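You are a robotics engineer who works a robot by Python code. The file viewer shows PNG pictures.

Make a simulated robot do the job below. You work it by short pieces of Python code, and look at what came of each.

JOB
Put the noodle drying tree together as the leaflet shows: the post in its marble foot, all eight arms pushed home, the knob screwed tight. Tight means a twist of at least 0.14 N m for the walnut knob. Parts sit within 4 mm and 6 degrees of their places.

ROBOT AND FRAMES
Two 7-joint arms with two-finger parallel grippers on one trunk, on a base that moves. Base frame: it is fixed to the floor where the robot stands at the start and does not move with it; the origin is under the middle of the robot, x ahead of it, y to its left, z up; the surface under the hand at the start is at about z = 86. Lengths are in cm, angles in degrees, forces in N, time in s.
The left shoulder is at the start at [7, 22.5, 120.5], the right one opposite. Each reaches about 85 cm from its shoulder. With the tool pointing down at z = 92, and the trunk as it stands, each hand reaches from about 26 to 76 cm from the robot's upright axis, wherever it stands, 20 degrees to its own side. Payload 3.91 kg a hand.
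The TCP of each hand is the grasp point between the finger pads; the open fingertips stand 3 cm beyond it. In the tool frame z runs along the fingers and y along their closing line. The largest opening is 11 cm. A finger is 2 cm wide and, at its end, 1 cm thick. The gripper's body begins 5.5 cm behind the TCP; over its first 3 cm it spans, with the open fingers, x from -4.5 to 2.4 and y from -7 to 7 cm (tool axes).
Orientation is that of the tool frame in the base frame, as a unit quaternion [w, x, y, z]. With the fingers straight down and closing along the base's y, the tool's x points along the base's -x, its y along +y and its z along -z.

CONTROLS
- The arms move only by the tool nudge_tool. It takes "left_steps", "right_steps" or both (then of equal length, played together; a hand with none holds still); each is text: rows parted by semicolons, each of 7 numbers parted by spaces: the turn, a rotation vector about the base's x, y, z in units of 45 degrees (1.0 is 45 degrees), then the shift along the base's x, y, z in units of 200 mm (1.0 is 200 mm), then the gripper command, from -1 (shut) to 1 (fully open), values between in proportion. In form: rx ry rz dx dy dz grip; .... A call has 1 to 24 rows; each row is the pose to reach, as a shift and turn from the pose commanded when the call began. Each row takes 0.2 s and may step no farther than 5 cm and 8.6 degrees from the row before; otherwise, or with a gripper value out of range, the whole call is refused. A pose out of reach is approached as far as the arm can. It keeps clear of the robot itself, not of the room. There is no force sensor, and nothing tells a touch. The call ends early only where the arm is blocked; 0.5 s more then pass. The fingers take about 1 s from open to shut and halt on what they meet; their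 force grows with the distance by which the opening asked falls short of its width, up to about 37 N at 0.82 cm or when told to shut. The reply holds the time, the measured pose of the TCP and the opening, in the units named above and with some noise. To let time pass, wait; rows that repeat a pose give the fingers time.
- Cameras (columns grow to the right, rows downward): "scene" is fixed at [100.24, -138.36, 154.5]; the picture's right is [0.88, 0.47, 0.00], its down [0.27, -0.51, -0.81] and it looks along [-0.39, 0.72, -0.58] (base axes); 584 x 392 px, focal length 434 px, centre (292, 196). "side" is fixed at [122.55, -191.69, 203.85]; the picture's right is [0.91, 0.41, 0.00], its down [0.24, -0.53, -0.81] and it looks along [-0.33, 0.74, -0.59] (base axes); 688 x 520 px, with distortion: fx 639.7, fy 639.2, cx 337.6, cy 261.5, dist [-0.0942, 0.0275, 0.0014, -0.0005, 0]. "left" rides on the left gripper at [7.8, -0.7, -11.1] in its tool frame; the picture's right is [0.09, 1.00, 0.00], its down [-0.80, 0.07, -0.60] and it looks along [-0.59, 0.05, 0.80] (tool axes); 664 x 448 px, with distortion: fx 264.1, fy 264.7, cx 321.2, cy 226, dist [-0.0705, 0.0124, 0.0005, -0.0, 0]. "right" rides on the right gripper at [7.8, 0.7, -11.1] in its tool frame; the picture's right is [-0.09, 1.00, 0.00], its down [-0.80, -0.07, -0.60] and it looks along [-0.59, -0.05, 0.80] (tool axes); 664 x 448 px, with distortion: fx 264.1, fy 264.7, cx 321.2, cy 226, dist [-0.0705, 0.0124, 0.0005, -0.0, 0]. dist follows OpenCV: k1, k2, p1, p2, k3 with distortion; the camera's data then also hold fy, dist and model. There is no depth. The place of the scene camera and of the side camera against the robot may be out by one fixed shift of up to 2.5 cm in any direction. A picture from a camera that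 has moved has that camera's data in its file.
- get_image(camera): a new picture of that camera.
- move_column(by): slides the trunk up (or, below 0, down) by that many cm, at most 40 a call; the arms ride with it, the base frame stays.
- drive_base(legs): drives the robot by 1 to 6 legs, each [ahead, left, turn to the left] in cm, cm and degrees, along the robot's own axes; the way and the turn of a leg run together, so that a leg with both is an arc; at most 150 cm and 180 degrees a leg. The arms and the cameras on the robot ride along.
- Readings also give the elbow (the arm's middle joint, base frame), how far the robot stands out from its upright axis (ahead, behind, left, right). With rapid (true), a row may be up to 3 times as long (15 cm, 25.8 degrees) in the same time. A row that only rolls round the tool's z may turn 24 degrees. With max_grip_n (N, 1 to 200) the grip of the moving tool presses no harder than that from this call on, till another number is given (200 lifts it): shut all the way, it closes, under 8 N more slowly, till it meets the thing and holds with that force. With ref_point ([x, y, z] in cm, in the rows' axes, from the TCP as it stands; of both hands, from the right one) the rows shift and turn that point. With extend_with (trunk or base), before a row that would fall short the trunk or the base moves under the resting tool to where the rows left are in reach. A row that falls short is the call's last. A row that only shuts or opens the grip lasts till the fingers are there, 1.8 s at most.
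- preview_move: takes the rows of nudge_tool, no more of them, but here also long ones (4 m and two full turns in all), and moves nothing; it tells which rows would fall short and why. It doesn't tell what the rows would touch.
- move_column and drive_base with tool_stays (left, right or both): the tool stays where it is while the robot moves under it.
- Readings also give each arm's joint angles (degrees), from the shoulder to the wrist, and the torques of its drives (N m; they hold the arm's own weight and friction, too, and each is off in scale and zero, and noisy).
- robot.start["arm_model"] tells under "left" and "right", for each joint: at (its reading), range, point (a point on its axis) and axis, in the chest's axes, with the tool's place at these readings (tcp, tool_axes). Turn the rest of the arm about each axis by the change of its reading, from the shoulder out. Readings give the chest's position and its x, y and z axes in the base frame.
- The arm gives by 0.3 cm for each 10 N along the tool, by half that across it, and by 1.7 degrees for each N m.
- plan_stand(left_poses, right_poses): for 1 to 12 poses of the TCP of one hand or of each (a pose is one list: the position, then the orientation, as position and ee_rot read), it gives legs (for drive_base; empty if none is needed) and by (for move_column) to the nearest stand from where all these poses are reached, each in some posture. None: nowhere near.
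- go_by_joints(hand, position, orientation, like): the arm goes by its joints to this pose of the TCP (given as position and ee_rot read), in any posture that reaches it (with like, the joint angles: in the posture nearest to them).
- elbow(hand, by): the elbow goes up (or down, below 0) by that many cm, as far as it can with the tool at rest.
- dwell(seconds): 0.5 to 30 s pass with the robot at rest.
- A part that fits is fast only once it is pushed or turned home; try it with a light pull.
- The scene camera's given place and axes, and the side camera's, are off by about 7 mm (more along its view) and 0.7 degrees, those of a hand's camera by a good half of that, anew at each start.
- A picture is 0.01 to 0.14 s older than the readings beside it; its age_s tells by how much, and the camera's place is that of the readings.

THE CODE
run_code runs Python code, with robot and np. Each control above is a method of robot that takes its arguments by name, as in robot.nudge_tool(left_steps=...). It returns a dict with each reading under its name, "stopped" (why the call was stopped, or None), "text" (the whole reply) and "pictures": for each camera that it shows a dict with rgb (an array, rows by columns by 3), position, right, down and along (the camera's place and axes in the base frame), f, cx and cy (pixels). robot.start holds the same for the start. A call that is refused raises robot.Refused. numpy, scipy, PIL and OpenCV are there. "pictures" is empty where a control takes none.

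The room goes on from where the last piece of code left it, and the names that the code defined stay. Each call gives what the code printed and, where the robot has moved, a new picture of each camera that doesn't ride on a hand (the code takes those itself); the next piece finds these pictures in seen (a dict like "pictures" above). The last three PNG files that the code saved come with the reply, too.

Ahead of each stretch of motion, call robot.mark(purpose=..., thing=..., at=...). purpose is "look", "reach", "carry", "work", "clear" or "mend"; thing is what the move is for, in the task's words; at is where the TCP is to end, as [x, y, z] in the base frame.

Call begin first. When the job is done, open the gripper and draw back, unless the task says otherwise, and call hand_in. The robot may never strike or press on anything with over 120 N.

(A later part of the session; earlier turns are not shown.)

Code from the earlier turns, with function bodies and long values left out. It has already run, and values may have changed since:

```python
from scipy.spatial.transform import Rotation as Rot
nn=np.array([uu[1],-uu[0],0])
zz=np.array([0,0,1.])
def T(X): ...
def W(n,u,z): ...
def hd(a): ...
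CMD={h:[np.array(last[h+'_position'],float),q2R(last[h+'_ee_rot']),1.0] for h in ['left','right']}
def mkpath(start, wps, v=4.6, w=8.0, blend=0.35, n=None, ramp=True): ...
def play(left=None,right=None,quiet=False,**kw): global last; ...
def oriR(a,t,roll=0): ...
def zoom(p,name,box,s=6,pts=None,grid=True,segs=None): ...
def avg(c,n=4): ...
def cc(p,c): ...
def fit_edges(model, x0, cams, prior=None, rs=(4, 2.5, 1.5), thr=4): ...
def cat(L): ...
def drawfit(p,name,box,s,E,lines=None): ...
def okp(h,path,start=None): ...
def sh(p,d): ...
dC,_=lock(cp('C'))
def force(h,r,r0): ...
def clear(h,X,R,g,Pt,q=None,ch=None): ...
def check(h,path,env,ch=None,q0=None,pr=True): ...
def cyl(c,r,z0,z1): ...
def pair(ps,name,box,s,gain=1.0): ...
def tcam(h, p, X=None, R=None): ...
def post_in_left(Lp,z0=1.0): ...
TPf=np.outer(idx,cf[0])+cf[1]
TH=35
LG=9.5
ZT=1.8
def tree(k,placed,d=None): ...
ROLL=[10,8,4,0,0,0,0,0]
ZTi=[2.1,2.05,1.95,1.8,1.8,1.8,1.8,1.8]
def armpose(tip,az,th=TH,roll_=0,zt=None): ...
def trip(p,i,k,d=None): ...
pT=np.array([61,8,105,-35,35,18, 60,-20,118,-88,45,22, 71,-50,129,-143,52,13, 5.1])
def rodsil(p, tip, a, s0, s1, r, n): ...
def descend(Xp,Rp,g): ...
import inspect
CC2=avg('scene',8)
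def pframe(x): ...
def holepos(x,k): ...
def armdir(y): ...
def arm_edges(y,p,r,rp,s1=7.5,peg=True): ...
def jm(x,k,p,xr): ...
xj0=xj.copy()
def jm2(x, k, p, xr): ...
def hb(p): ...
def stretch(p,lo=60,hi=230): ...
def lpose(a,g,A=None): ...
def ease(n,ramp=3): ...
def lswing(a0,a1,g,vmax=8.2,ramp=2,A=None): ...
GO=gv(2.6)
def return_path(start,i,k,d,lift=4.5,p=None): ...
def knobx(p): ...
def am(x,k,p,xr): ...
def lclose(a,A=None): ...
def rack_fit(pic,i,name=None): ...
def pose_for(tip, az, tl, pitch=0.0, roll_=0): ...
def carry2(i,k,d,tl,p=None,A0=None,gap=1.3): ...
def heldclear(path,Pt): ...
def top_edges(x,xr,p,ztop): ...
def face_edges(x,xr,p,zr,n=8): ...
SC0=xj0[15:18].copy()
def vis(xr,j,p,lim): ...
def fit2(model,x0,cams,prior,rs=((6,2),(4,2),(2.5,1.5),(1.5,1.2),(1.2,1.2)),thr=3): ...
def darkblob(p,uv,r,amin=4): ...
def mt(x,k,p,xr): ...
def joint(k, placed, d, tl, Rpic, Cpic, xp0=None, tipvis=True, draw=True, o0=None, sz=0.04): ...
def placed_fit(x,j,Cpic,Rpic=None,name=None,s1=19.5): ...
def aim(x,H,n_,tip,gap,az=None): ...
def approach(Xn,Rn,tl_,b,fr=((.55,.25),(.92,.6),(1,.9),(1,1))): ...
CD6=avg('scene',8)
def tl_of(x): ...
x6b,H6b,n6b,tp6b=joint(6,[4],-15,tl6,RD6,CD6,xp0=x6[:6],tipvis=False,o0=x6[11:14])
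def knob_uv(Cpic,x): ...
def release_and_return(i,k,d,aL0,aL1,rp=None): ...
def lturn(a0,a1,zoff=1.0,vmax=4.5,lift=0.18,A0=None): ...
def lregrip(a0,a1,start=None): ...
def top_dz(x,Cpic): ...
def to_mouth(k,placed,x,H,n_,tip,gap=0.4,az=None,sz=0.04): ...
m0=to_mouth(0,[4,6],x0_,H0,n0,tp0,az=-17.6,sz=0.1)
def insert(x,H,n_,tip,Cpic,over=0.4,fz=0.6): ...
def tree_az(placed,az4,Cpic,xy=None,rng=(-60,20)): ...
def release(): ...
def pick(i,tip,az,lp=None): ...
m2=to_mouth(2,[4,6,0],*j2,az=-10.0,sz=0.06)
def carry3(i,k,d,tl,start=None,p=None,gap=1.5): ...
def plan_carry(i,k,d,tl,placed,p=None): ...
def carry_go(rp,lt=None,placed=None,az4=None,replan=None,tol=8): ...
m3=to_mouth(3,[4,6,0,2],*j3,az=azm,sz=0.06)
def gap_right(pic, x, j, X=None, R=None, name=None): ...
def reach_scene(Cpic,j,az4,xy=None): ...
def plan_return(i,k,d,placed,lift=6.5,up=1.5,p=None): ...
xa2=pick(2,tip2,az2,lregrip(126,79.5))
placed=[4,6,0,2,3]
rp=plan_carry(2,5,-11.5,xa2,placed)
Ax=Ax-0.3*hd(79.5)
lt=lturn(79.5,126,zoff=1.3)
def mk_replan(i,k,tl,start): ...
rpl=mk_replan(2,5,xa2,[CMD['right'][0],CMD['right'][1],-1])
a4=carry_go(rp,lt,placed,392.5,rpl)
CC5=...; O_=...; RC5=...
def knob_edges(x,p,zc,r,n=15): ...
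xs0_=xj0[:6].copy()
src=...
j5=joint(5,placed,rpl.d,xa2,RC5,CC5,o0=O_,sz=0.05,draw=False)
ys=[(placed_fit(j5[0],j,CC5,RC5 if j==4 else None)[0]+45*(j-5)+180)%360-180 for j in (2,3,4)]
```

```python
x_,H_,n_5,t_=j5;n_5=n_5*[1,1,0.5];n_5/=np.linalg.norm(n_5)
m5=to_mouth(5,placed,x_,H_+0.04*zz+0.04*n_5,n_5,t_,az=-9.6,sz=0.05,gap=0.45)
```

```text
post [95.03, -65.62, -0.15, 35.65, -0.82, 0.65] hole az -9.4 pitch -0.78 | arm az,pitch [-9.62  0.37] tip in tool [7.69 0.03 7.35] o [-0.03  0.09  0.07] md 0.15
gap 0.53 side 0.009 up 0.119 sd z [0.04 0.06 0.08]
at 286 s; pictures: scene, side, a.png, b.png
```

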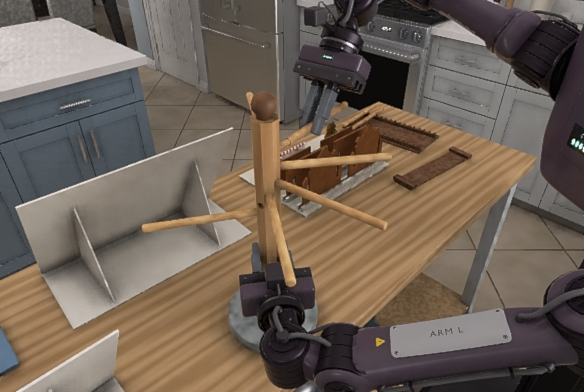

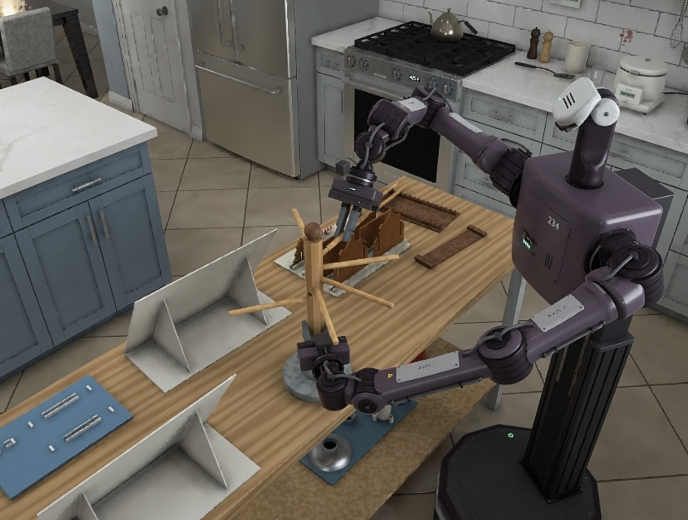

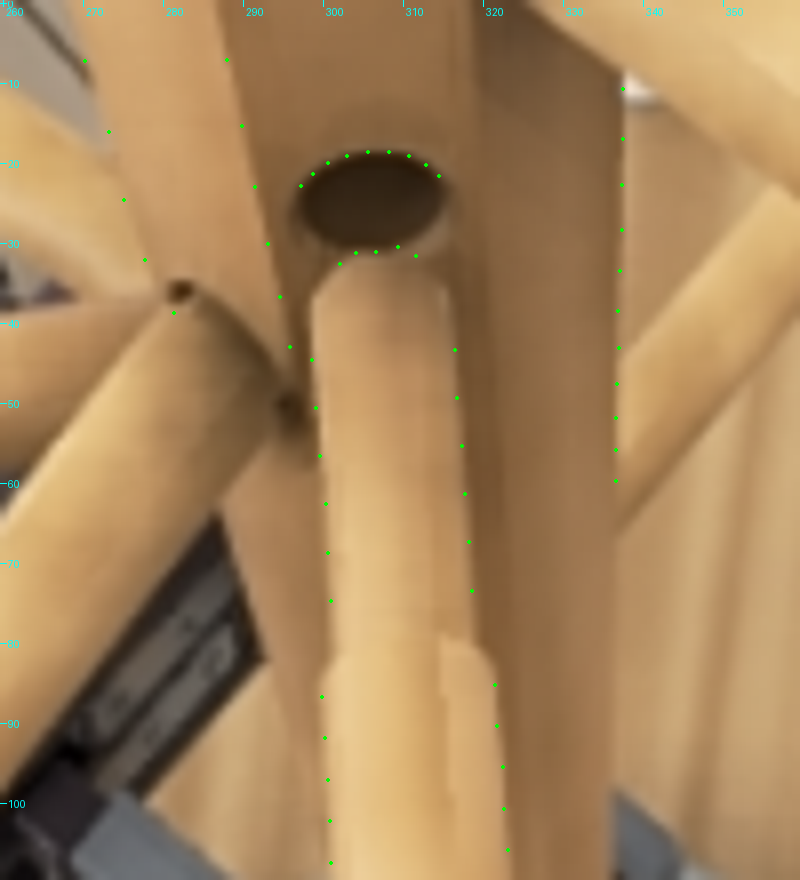

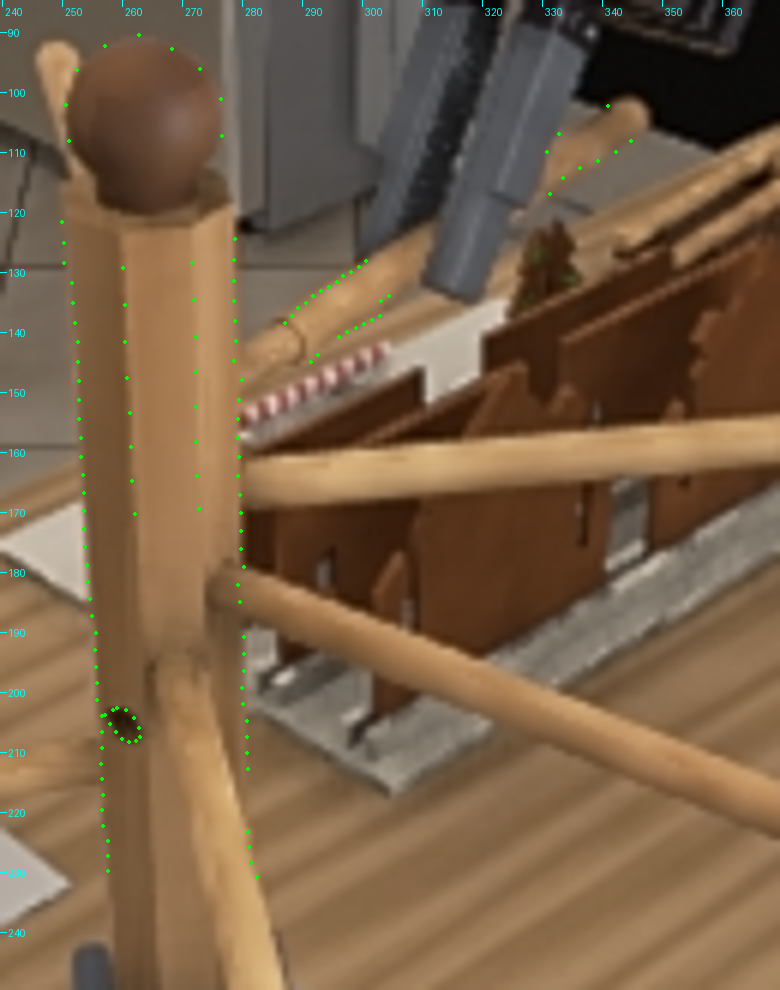

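```python
res=insert(*m5,over=0.45,fz=0.45)
if res: Rhome5=res[0];zoom(res[0],'b.png',(240,0,400,140),7)
```

```text
entry: knob moved [-0.03 -0.  ] force [-0.1  2.8  1.6] dark 0
home: knob moved [-0.4   0.06] force [-0.4 -4.3  1.2] None
at 289 s; pictures: scene, side, a.png, b.png
```

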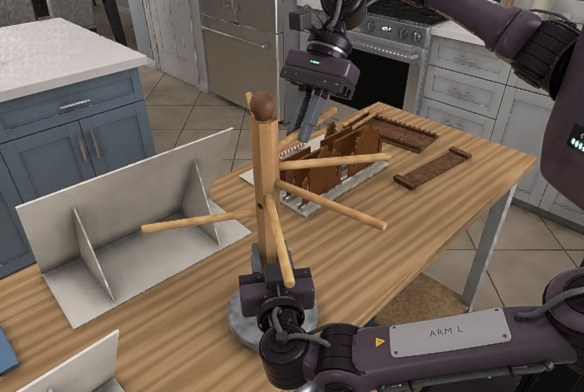

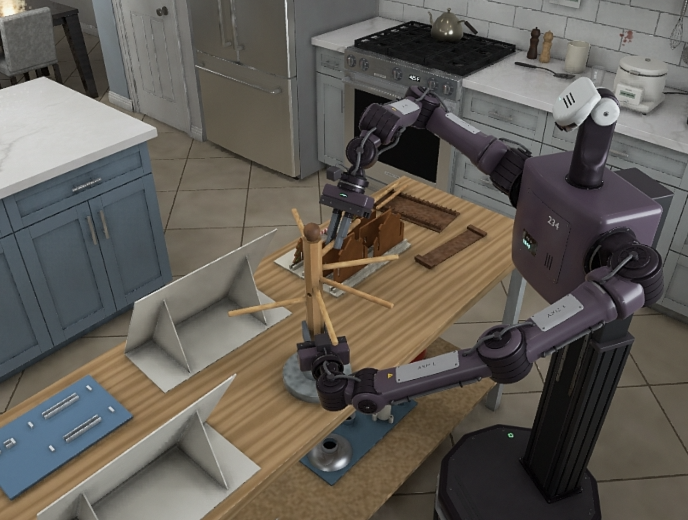

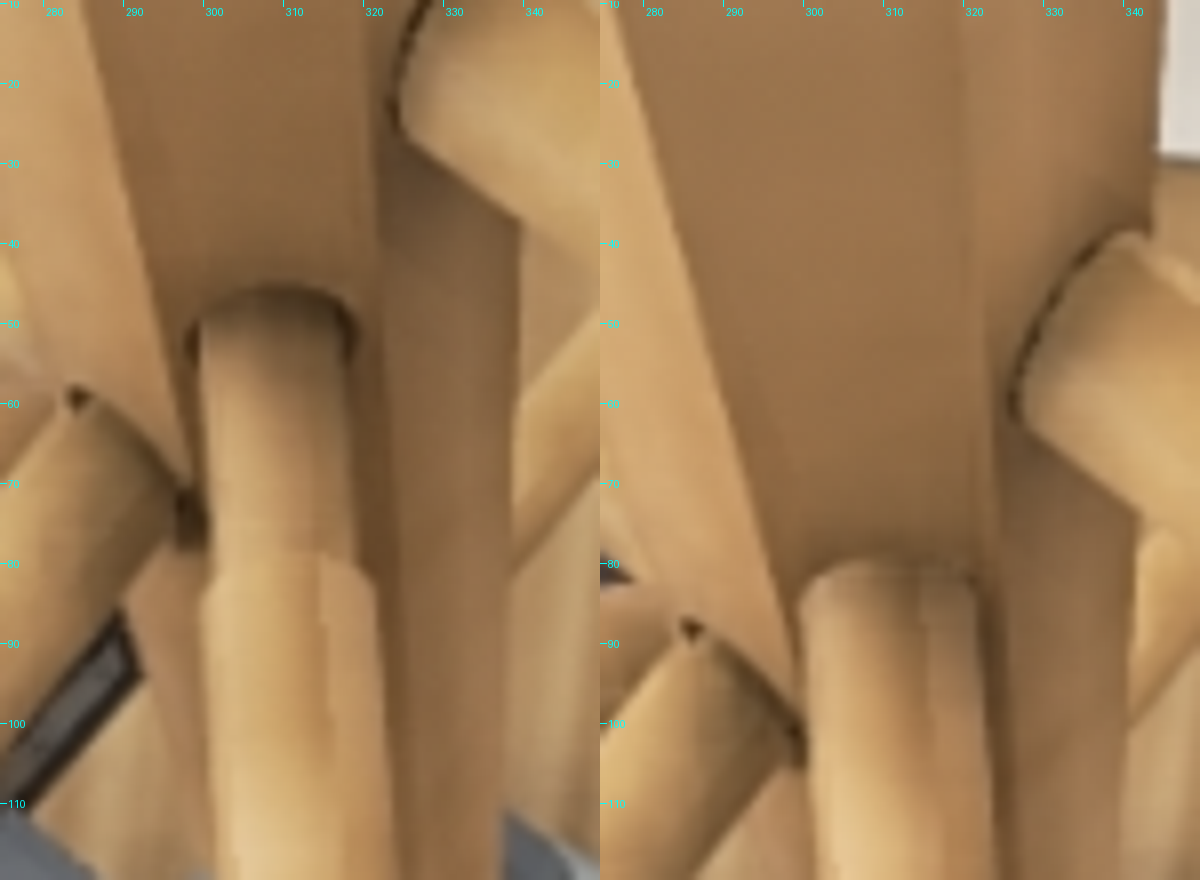

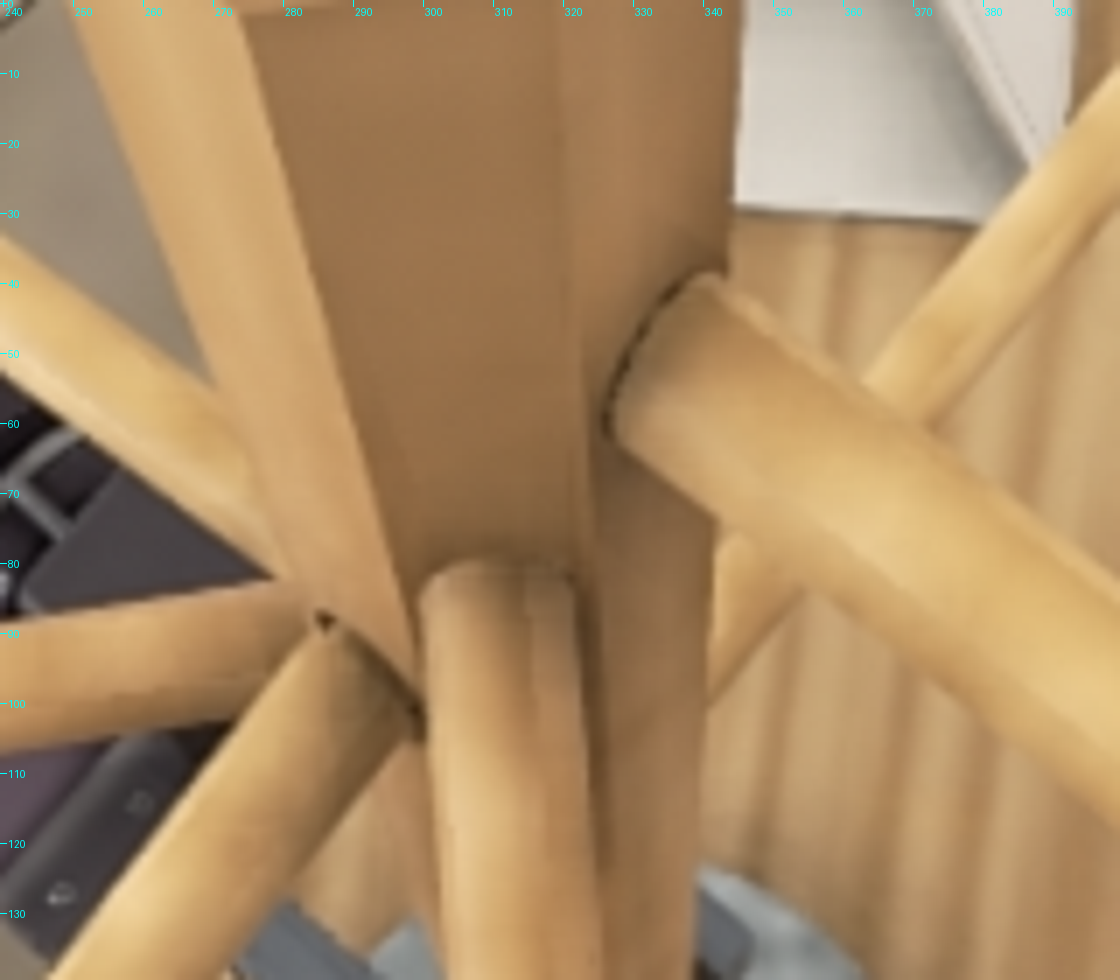

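```python
x5=m5[0];H4,n4,ax4=holepos(x5,4);H4=H4-W(*x5[11:14]);y4=placed_fit(x5,4,m5[4]);print(T(H4))
Pax=W(95.05,-65.65,0);NP=len(cyl(Pax,2.0,90,132))
az4_=35.1;tlN=np.r_[7.79,0.03,7.25,TH,0]
Xg,Rg=pose_for(H4-2.7*hd(az4_),az4_+180,tlN)
X,R,g=CMD['right'];X0=X-0.7*R[:,2]
def rotP(X,R,a,dz=0): Q=Rot.from_rotvec(-np.radians(a)*zz).as_matrix();return Pax+Q@(X-Pax)+dz*zz,Q@R
Xl=X-4.6*R[:,2]
wps=[(Xl,R,GO),(*rotP(Xl,R,20),GO),(Xg-5.5*Rg[:,2],Rg,GO)]
p1=[(X0,R,GO)]+[(a,b,GO) for a,b,_ in mkpath([X0,R,GO],wps,v=4.0,w=8,blend=0.4)]
p2=[(Xg-s*Rg[:,2],Rg,GO) for s in (4.2,2.7,1.5,0.6,0.15,0)]
al=tree(5,[4,6,0,2,3,5],-9.5)
for nm_,js in (('5',[5]),('4',[4]),('rest',[6,0,2,3])): print(nm_,[round(float(clear('right',a,b,g_,tree(5,js,-9.5)[NP:])[0]),1) for a,b,g_ in p1+p2])
print('post',round(float(min(clear('right',a,b,g_,al[:NP])[0] for a,b,g_ in p1+p2)),1),len(p1),okp('right',p1+p2))
A=trip(pT,1,5,-9.5);Xp,Rp,_=A[0];Xh=Xg-0.6*hd(az4_);X0b=Xh-0.7*Rg[:,2]
wps=[(Xh-7*Rg[:,2]+2.5*zz,Rg,GO),(W(88,-50,131),oriR(-152,40,5),GO)]+[(a[0],a[1],GO) for a in (A[4],A[3],A[2])]+[(Xp+9*zz,Rp,GO)]
p3=[(X0b,Rg,GO)]+[(a,b,GO) for a,b,_ in mkpath([X0b,Rg,GO],wps,v=4.6,w=8,blend=0.6)]
print(len(p3),[round(float(clear('right',a,b,g_,al)[0]),1) for a,b,g_ in p3[:16]],okp('right',p1+p2+p3))
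v,Q,o=check('right',p1+p2+p3,{'t':al})
```

```text
arm 4 az,pitch [33.26 -0.94] post says [35.65 -0.95] [0.5 0.3] 0.17
[ 96.16 -64.17 120.18]
5 [1.3, 1.3, 1.5, 1.5, 1.4, 2.0, 3.0, 4.1, 5.2, 5.5, 4.8, 4.2, 3.8, 3.7, 3.7, 3.7]
4 [3.3, 3.8, 5.8, 5.5, 4.6, 3.7, 2.9, 2.6, 2.4, 2.5, 1.7, 1.3, 1.3, 1.3, 1.3, 1.3]
rest [3.2, 3.3, 4.4, 5.4, 6.4, 7.4, 8.3, 8.2, 7.6, 7.5, 6.4, 5.1, 4.2, 3.6, 3.3, 3.2]
post 5.1 10 True
30 [1.3, 1.3, 2.4, 5.3, 4.7, 4.6, 5.4, 5.6, 4.3, 4.2, 7.0, 9.7, 12.8, 15.4, 18.6, 22.0] True
right margin -1 {'t': (1.3, 0, 1)}
at 289 s; pictures: scene, side
```

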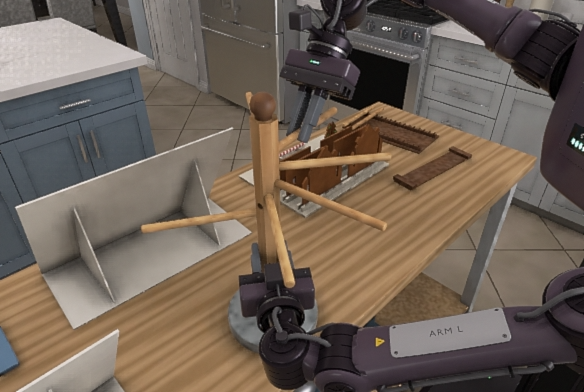

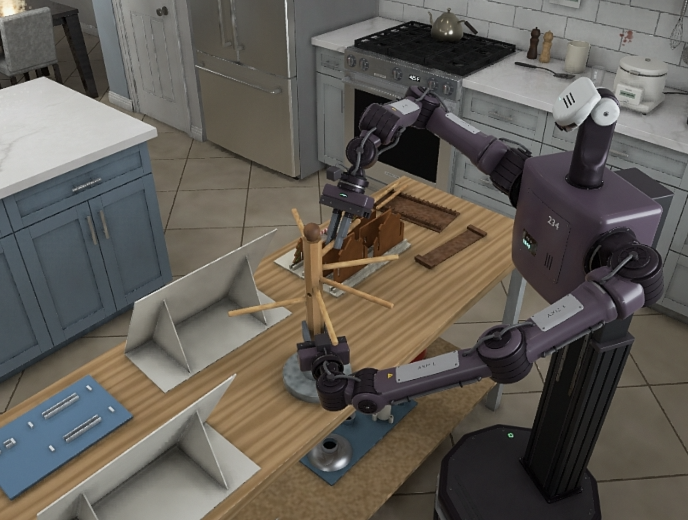

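```python
Xl=X-5.0*R[:,2]+1.2*zz
wps=[(Xl,R,GO),(*rotP(Xl,R,22),GO),(Xg-5.0*Rg[:,2],Rg,GO)]
p1=[(X0,R,GO)]+[(a,b,GO) for a,b,_ in mkpath([X0,R,GO],wps,v=4.0,w=8,blend=0.35)]
for nm_,js in (('5',[5]),('4',[4])): print(nm_,[round(float(clear('right',a,b,g_,tree(5,js,-9.5)[NP:])[0]),1) for a,b,g_ in p1])
assert okp('right',p1+p2)
RK5=release()
robot.mark(purpose='reach',thing='arm',at=Xg.tolist())
r=play(right=p1)
RP4=avg('right',5);CP4=avg('scene',6)
pR_=tcam('right',RP4,*CMD['right'][:2]);pC_=sh(cc(CP4,'scene'),dC)
def m(y,k,p,xr):
    a=-(np.cos(np.radians(y[1]))*hd(y[0])+np.sin(np.radians(y[1]))*zz);tip=H4+y[2]*hd(az4_+90)+2.8*a+(W(*x5[11:14]) if k else 0);return cat(rodsil(p,tip,a,3.8,19 if k else 11,0.616,24)[0])
y,sd,E,md=fit_edges(m,np.r_[az4_,-0.5,0],[pR_,pC_],prior=np.r_[2,1,.5],rs=(6,3,1.5),thr=3);print(y,sd,md)
drawfit(RP4,'a.png',(240,20,400,280),4,E[:1]);zoom(RK5,'b.png',(270,10,360,120),7);zoom(RP4,'c.png',(280,60,350,130),10)
```

```text
5 [1.3, 1.3, 2.3, 3.0, 3.0, 3.1, 3.5, 4.0, 4.9, 5.2]
4 [3.3, 3.9, 6.6, 6.9, 6.0, 5.2, 4.1, 3.0, 2.2, 2.2]
t 293.1 stopped None
  left T [ 96.13 -66.15 103.23] err [-0.18 -0.03  0.19] rot err [0.03 0.16 0.29] open 3.77 q [67, 4, -99, 30, 18, 69, 82] elbow [139. -57. 117.]
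  right T [102.26 -55.36 125.75] err [-0.08  0.07  0.01] rot err [ 0.05 -0.15 -0.14] open 2.59 q [146, 27, -115, 114, -72, 10, -1] elbow [ 94. -19. 151.]
[32.97 -2.04 -0.14] [0.13 0.08 0.01] 0.15201823827141853
at 293 s; pictures: scene, side, a.png, b.png, c.png
```

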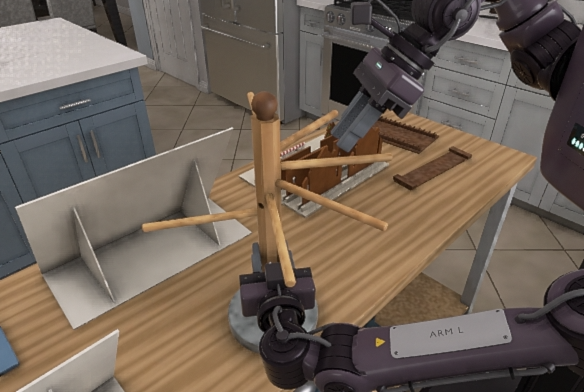

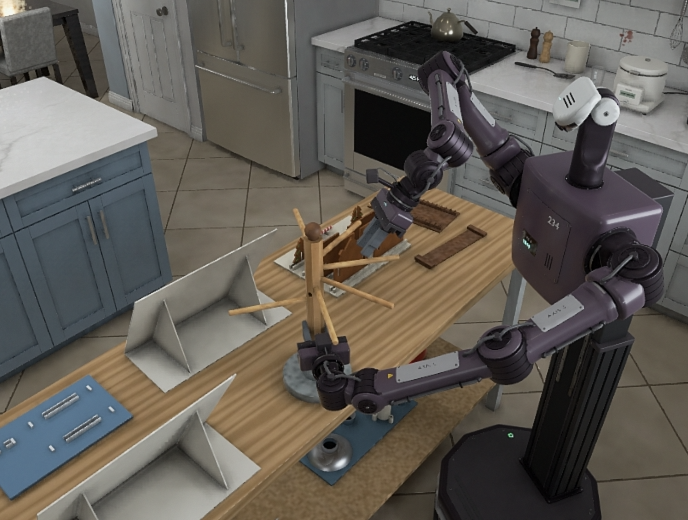

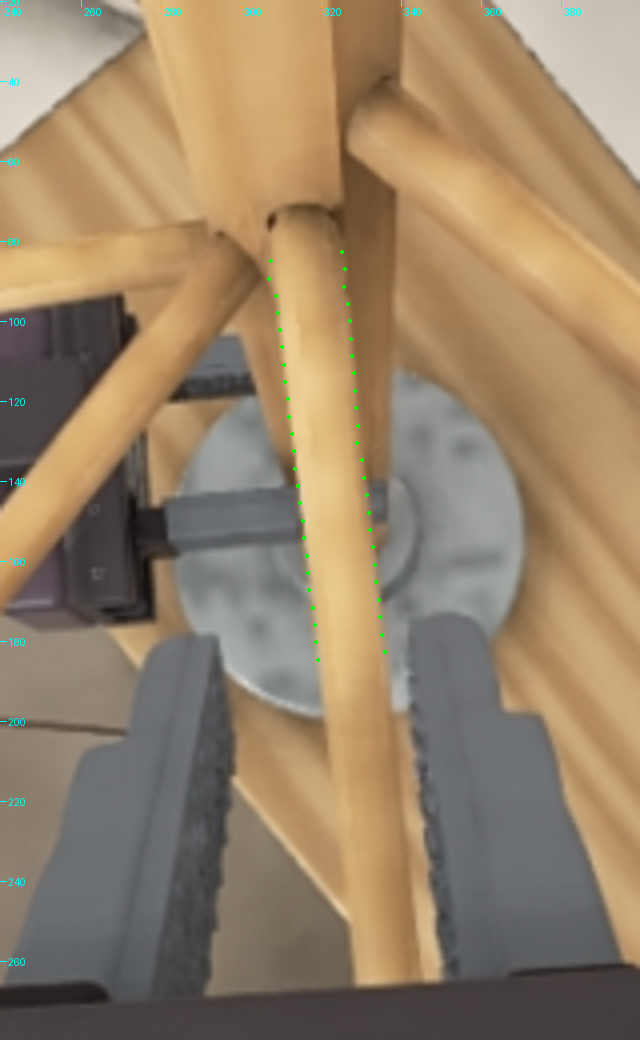

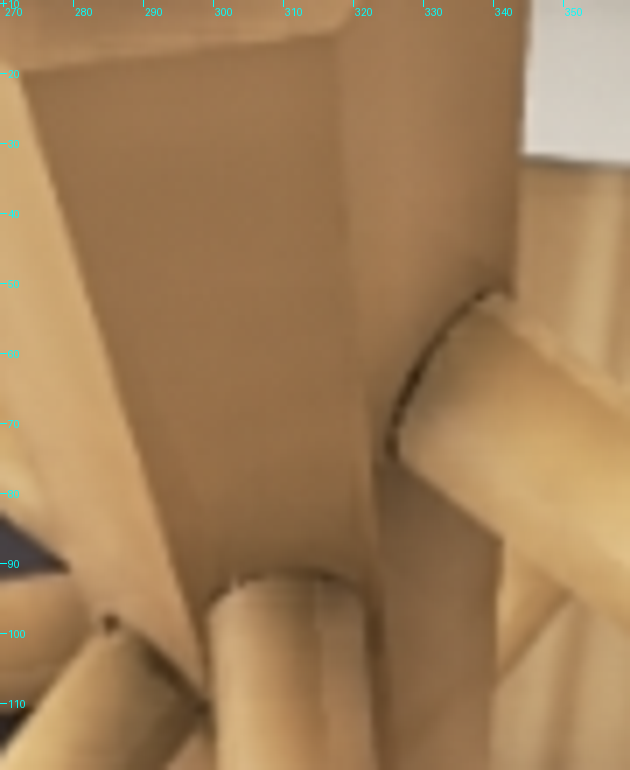

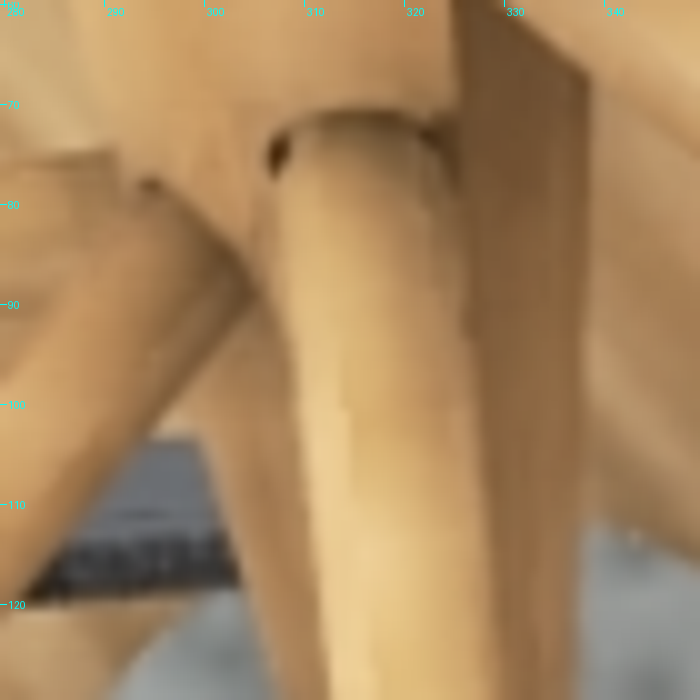

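```python
a_=33.2;bb=-(np.cos(np.radians(1.4))*hd(a_)-np.sin(np.radians(1.4))*zz)
Xg,Rg=pose_for(H4-0.14*hd(az4_+90)+2.6*bb,a_+180,tlN,pitch=1.4)
X,R,g=CMD['right'];rv=Rot.from_matrix(R@Rg.T).as_rotvec();off=X-(Xg-5.0*Rg[:,2])
p2=[(Xg-s*Rg[:,2]+off*l,Rot.from_rotvec(rv*l).as_matrix()@Rg,GO) for s,l in ((4.3,.4),(3.1,0),(1.9,0),(0.9,0),(0.25,0),(0,0))]
assert okp('right',p2+[(Xg+0.8*bb,Rg,-1)])
r=play(right=p2,quiet=True);RQ=avg('right',3);CQ=avg('scene',3)
pt_=tcam('right',RQ);
def m(y,k,p,xr):
    t=np.radians(TH);a=np.array([np.cos(t),np.radians(y[1]),np.sin(t)]);return cat(rodsil(p,np.array([0,y[0],ZT])+9.5*a,a,3.5,11,0.616,24)[0])
y,sd,E,md=fit_edges(m,[0,0],[pt_],rs=(6,3,1.5),thr=3);print('lateral at fingers',y,md)
if abs(y[0])<0.25:
    robot.mark(purpose='work',thing='arm',at=(Xg+0.7*bb).tolist());sd_=Rg[:,1]*(y[0]-0.02)
    r0=play(right=[(Xg+sd_,Rg,GO),(Xg+sd_,Rg,-1)],quiet=True);RQ1=avg('right',3)
    r=play(right=[(Xg+sd_+s*bb,Rg,-1) for s in (0.3,0.55,0.72,0.72)]);print(force('right',r,r0))
    RQ2=avg('right',3);CQ2=avg('scene',3);print(knob_uv(CQ2,x5)-knob_uv(CQ,x5));pair([RQ,RQ1,RQ2],'a.png',(275,20,350,120),6)
```

```text
lateral at fingers [ 0.09 -0.4 ] 0.20310352321199218
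t 296.4 stopped None
  left T [ 96.12 -66.22 103.16] err [-0.19 -0.1   0.11] rot err [ 0.23 -0.12  0.69] open 3.77 q [67, 4, -99, 29, 18, 70, 82] elbow [138. -57. 117.]
  right T [100.17 -57.55 121.44] err [ 0.19  0.45 -0.03] rot err [ 0.37 -0.39 -0.01] open 1.08 q [140, 28, -118, 112, -67, 2, -5] elbow [ 93. -21. 149.]
(array([-3.7, -8.8, -2.9]), array([ 0.08,  0.4 , -0.35]))
[-0.71  0.06]
at 296 s; pictures: scene, side, a.png
```

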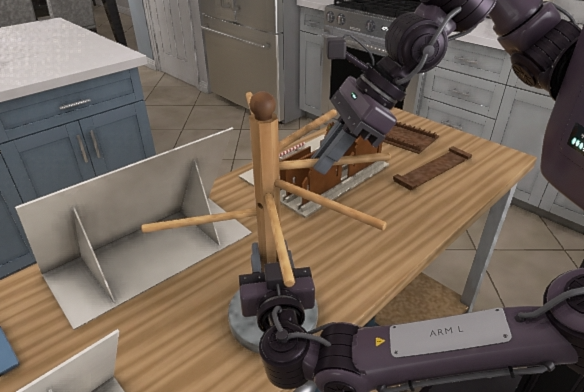

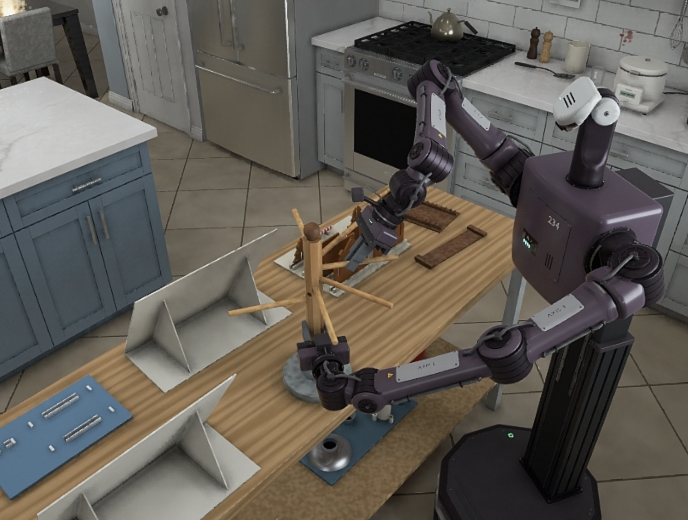

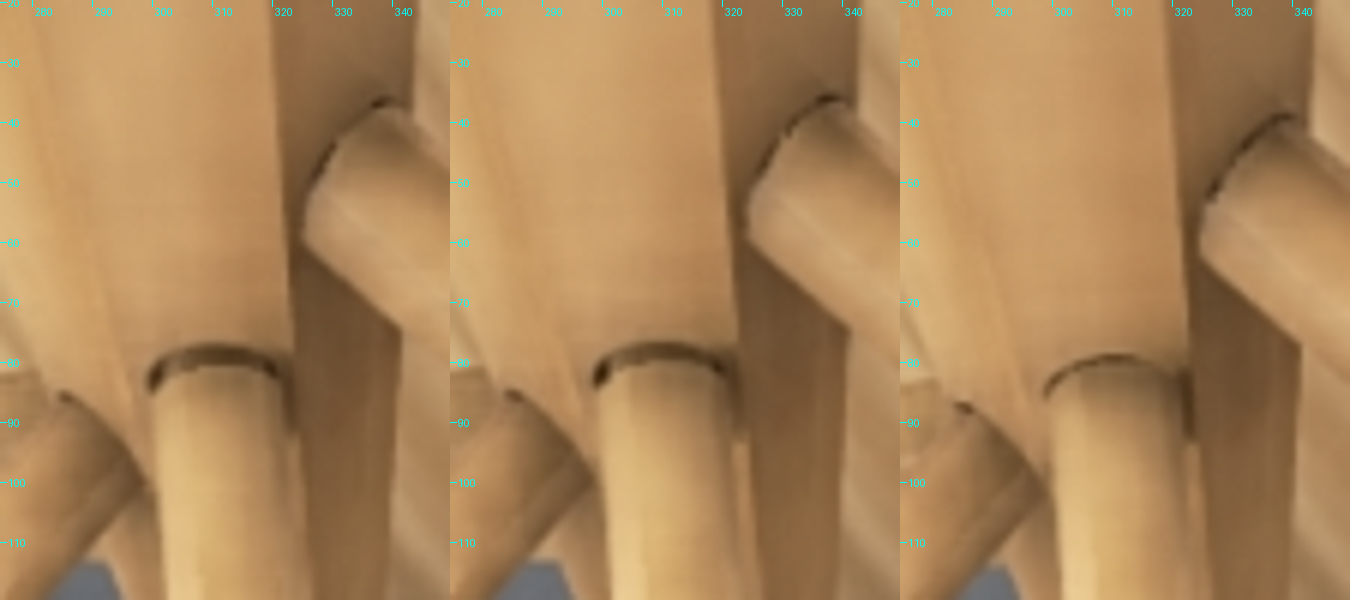

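```python
X,R,g=CMD['right'];Xh=X-0.2*bb;X0b=Xh-0.7*R[:,2]
A=trip(pT,1,5,-9.5);Xp,Rp,_=A[0]
wps=[(Xh-7*R[:,2]+2.5*zz,R,GO),(W(88,-50,131.5),oriR(-152,40,5),GO)]+[(a[0],a[1],GO) for a in (A[4],A[3],A[2])]+[(Xp+9*zz,Rp,GO)]
p3=[(X0b,R,GO)]+[(a,b,GO) for a,b,_ in mkpath([X0b,R,GO],wps,v=4.6,w=8,blend=0.6)]
print(len(p3),[round(float(clear('right',a,b,g_,al)[0]),1) for a,b,g_ in p3[:16]])
XL,RL,_=CMD['left'];Ax=W(95.3,-65.4,103.0)
lp=[(XL,RL,-1)]*3+lregrip(126,80.5)+lturn(80.5,126);print(len(lp))
if okp('right',p3) and okp('left',lp):
    robot.mark(purpose='clear',thing='arm',at=Xh.tolist())
    play(right=[(Xh,R,-1),(Xh,R,GO)],quiet=True);RK4=avg('right',3)
    robot.mark(purpose='reach',thing='arm',at=p3[-1][0].tolist())
    r=play(left=lp[:16],right=p3[:16],quiet=True)
    if not r['stopped'] and okp('right',p3[16:]):
        r=play(left=lp[16:],right=p3[16:])
        RA1=avg('right',4);L30=avg('left',4);C32=avg('scene',6);placed=[4,6,0,2,3,5];XY=np.array([94.9,-65.5])
        print(post_in_left(L30)[:2]);tip1,az1=rack_fit(RA1,1,'a.png');a4=tree_az(placed,79,C32,rng=(-50,20))
    zoom(RK4,'b.png',(270,10,360,120),7)
```

```text
30 [0.8, 0.8, 2.0, 5.2, 4.6, 4.9, 5.9, 5.7, 4.4, 4.5, 7.2, 9.9, 12.9, 15.6, 18.8, 22.2]
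32
t 305.9 stopped None
  left T [ 95.9  -66.16 103.03] err [-0.21 -0.18 -0.02] rot err [-0.27 -0.12  0.36] open 3.77 q [67, 4, -99, 29, 18, 70, 82] elbow [139. -57. 117.]
  right T [56.15 14.04 99.19] err [-0.1  -0.07 -0.04] rot err [-0.04 -0.03  0.03] open 2.57 q [110, 103, -116, 51, -77, -34, 5] elbow [ 89.   7. 126.]
(array([-0.01,  1.06,  0.  ]), 0.11790448226275466)
az -6.09 dtip [0.07 0.01 0.18 0.05] md 0.12
tree az4 79.0 score 43.4 next 26.6
at 306 s; pictures: scene, side, a.png, b.png
```

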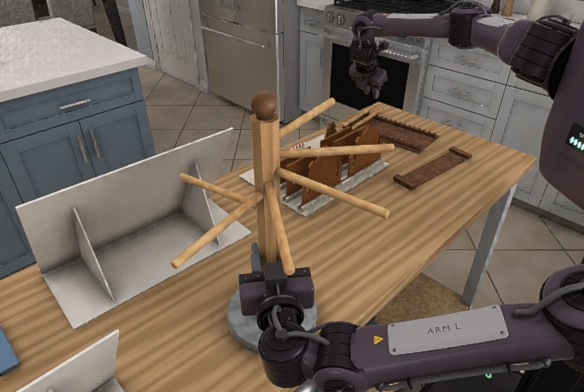

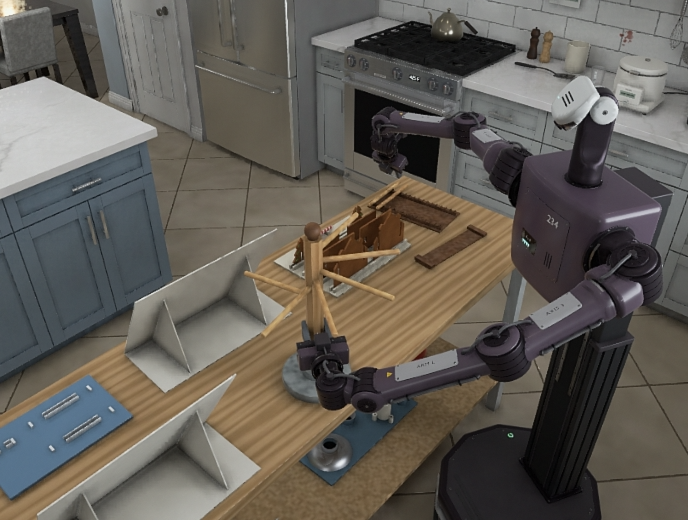

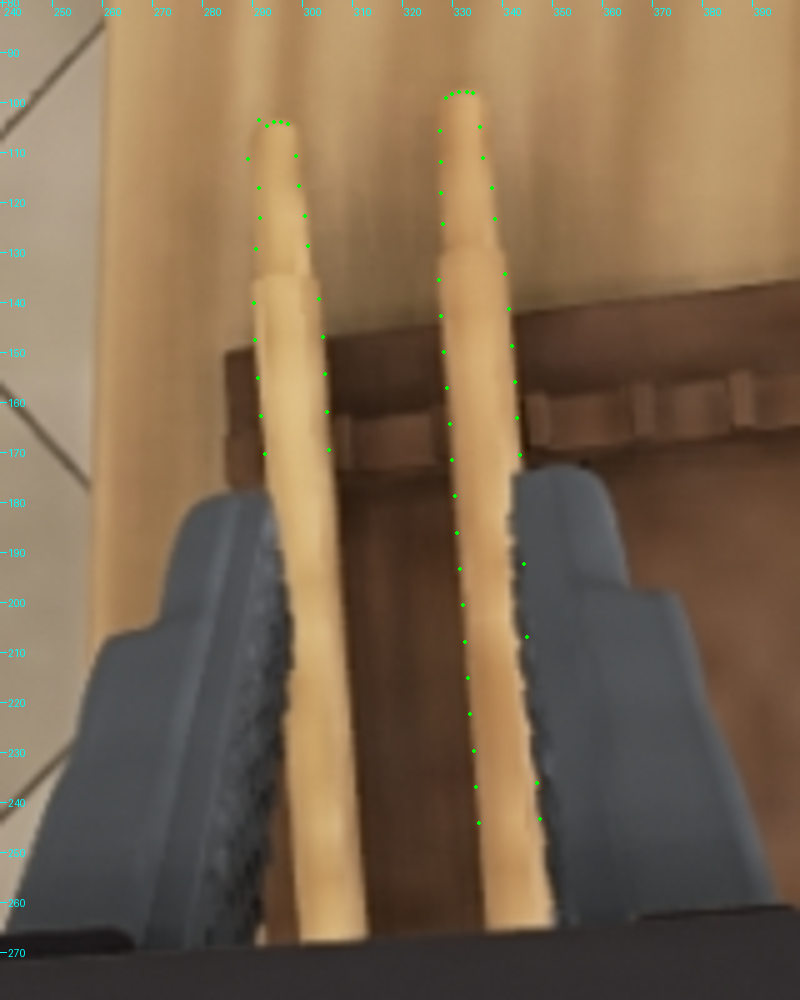

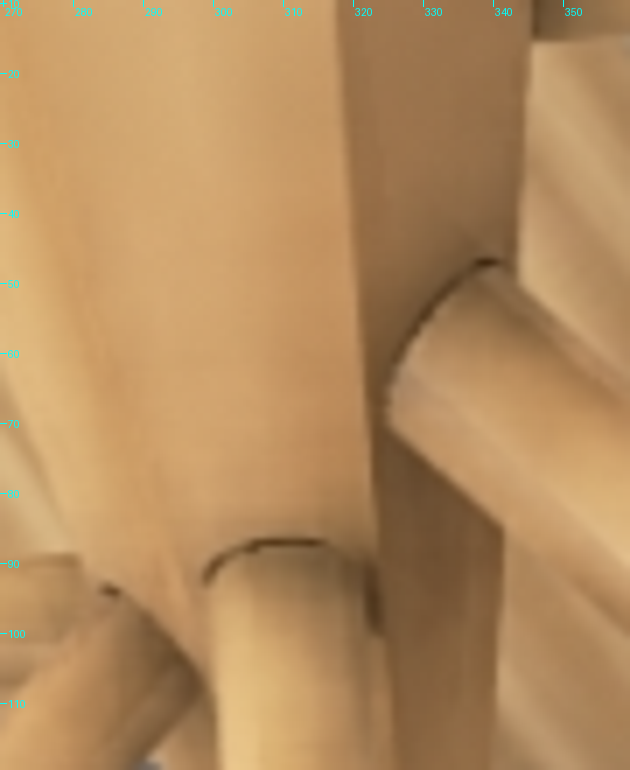

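```python
Xp,Rp=armpose(tip1,az1,TH,ROLL[1],ZTi[1]);dsc=descend(Xp,Rp,GO)
rod=lambda tip:np.array([tip-s*hd(az1) for s in np.arange(0,20,.25)])
print([round(float(clear('right',a,b,g_,rod(tip1))[0]-.62),2) for a,b,g_ in dsc],[round(float(clear('right',a,b,g_,rod(TPf[0]+0.18*nn))[0]-.62),2) for a,b,g_ in dsc])
t=np.radians(TH);tl=np.r_[LG*np.cos(t),0,ZTi[1]+LG*np.sin(t),TH,0];rp_,_=carry3(1,7,-10,tl,start=[Xp,Rp,-1])
ok=okp('right',dsc[3::4]+rp_);print(ok)
if ok:
    xa1=pick(1,tip1,az1,lregrip(126,80.5))
    L31=avg('left',3);zl=post_in_left(L31)[0];print(zl);C33=avg('scene',4);a4=tree_az(placed,79,C33,rng=(-20,20))
    rp=plan_carry(1,7,-10,xa1,placed)
```

```text
[5.7, 3.76, 2.14, 1.0, 0.5, 0.55, 0.64, 0.68] [6.17, 4.21, 2.52, 1.2, 0.3, -0.08, -0.0, 0.04]
True
t 311.4 stopped None
  left T [ 96.36 -65.25 103.03] err [ 0.07 -0.02  0.03] rot err [-0.02 -0.26  0.34] open 3.76 q [67, 23, -106, 79, 30, -4, 74] elbow [148. -61. 117.]
  right T [56.37 14.19 90.14] err [ 0.07  0.07 -0.08] rot err [-0.01 -0.18  0.1 ] open 1.08 q [95, 88, -145, 47, -57, -3, 26] elbow [ 86.   1. 127.]
arm in tool [7.814, 0.022, 7.499, 35.033, -0.064, 0.62, 0.476] 0.11
[-0.01  1.33  0.01]
tree az4 78.0 score 43.4 next 24.6
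29 held [22.5, 20.9, 19.8, 19.4, 19.2, 19.0, 17.8, 13.1, 8.8, 5.3, 2.6, 2.3] post [8.3, 3.9, 2.0, 1.2, 1.1] hand [22.1, 20.5, 19.9, 19.7, 18.8, 17.1, 14.0, 11.9, 10.6, 8.0, 6.8, 6.7]
{'leaf1': (18.2, 17.1), 'leaf2': (34.0, 41.9), 'ginger': (7.5, 10.8), 'table': (14.1, 7.9)} True
at 311 s; pictures: scene, side, a.png
```

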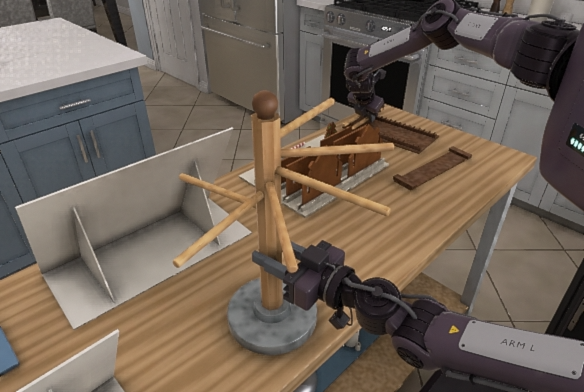

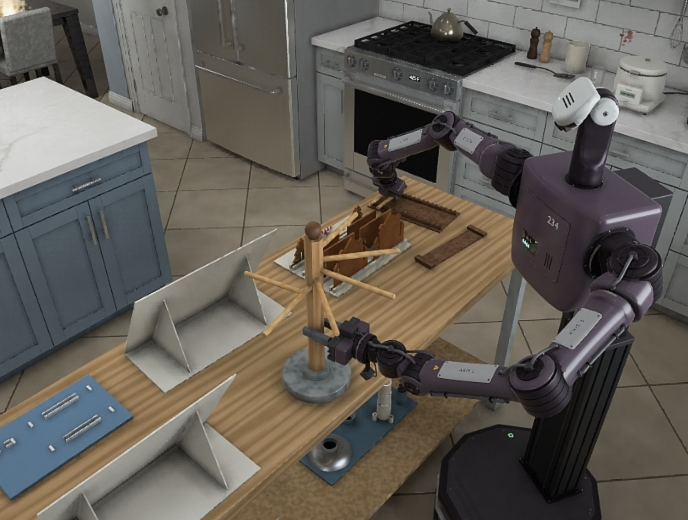

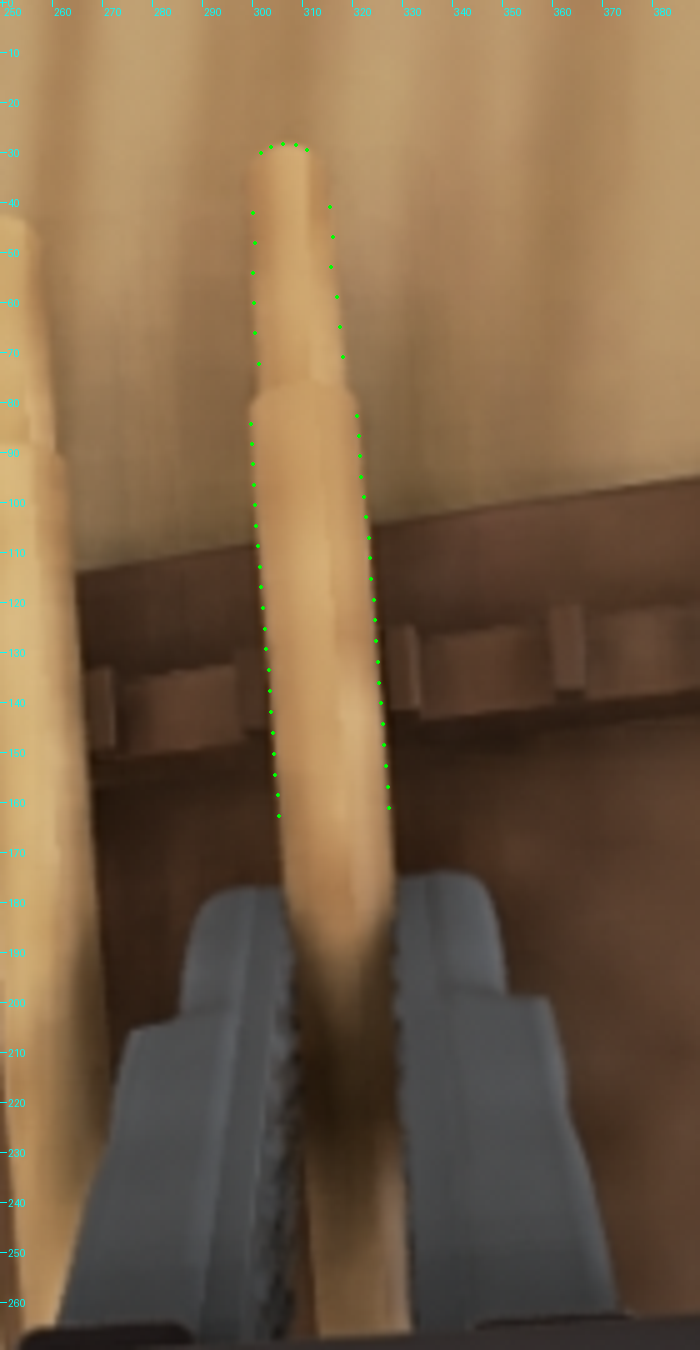

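```python
Ax=Ax-0.3*hd(80.5);lt=lturn(80.5,126,zoff=1.3);print(T(Ax),okp('left',lt));Pax=W(94.8,-65.7,0);XY=np.array([94.7,-65.6])
rp=plan_carry(1,7,-10,xa1,placed)
rpl=mk_replan(1,7,xa1,[CMD['right'][0],CMD['right'][1],-1])
a4=carry_go(rp,lt,placed,124,rpl)
if a4 is not None:
    RC7=avg('right',6);CC7=avg('scene',8);O_=np.array([-0.08,0.05,0.1])
    j7=joint(7,placed,rpl.d,xa1,RC7,CC7,o0=O_,sz=0.05)
```

```text
[ 95.   -65.45 103.  ] True
29 held [22.5, 20.9, 19.8, 19.4, 19.2, 19.1, 17.7, 13.0, 8.8, 5.3, 2.6, 2.3] post [8.3, 3.9, 2.0, 1.2, 1.1] hand [22.0, 20.4, 19.8, 19.6, 18.7, 17.0, 14.0, 11.9, 10.6, 8.0, 6.8, 6.7]
{'leaf1': (18.2, 17.1), 'leaf2': (34.0, 41.9), 'ginger': (7.5, 10.8), 'table': (14.1, 7.9)} True
tree az4 123.5 score 42.9 next 26.3
t 318.8 stopped None
  left T [ 95.91 -66.31 103.11] err [-0.14 -0.09  0.06] rot err [ 0.23 -0.12  0.33] open 3.77 q [66, 2, -99, 26, 20, 71, 84] elbow [138. -57. 116.]
  right T [ 92.31 -51.62 127.6 ] err [ 0.05  0.21 -0.2 ] rot err [-0.08 -0.03 -0.1 ] open 1.08 q [137, 60, -108, 109, -69, 22, -72] elbow [ 85.  -9. 140.]
init [(0, 7)] [ 94.78 -65.65  -0.15 124.56   0.01   0.01] 0.0
post [94.73, -65.61, -0.14, 124.77, -0.45, 0.15] hole az -10.2 pitch -0.23 | arm az,pitch [-10.37  -0.51] tip in tool [7.8  0.03 7.46] o [-0.17  0.13  0.19] md 0.13
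gap 1.56 side 0.071 up -0.101 sd z [0.05 0.06 0.08]
at 319 s; pictures: scene, side, a.png, b.png
```

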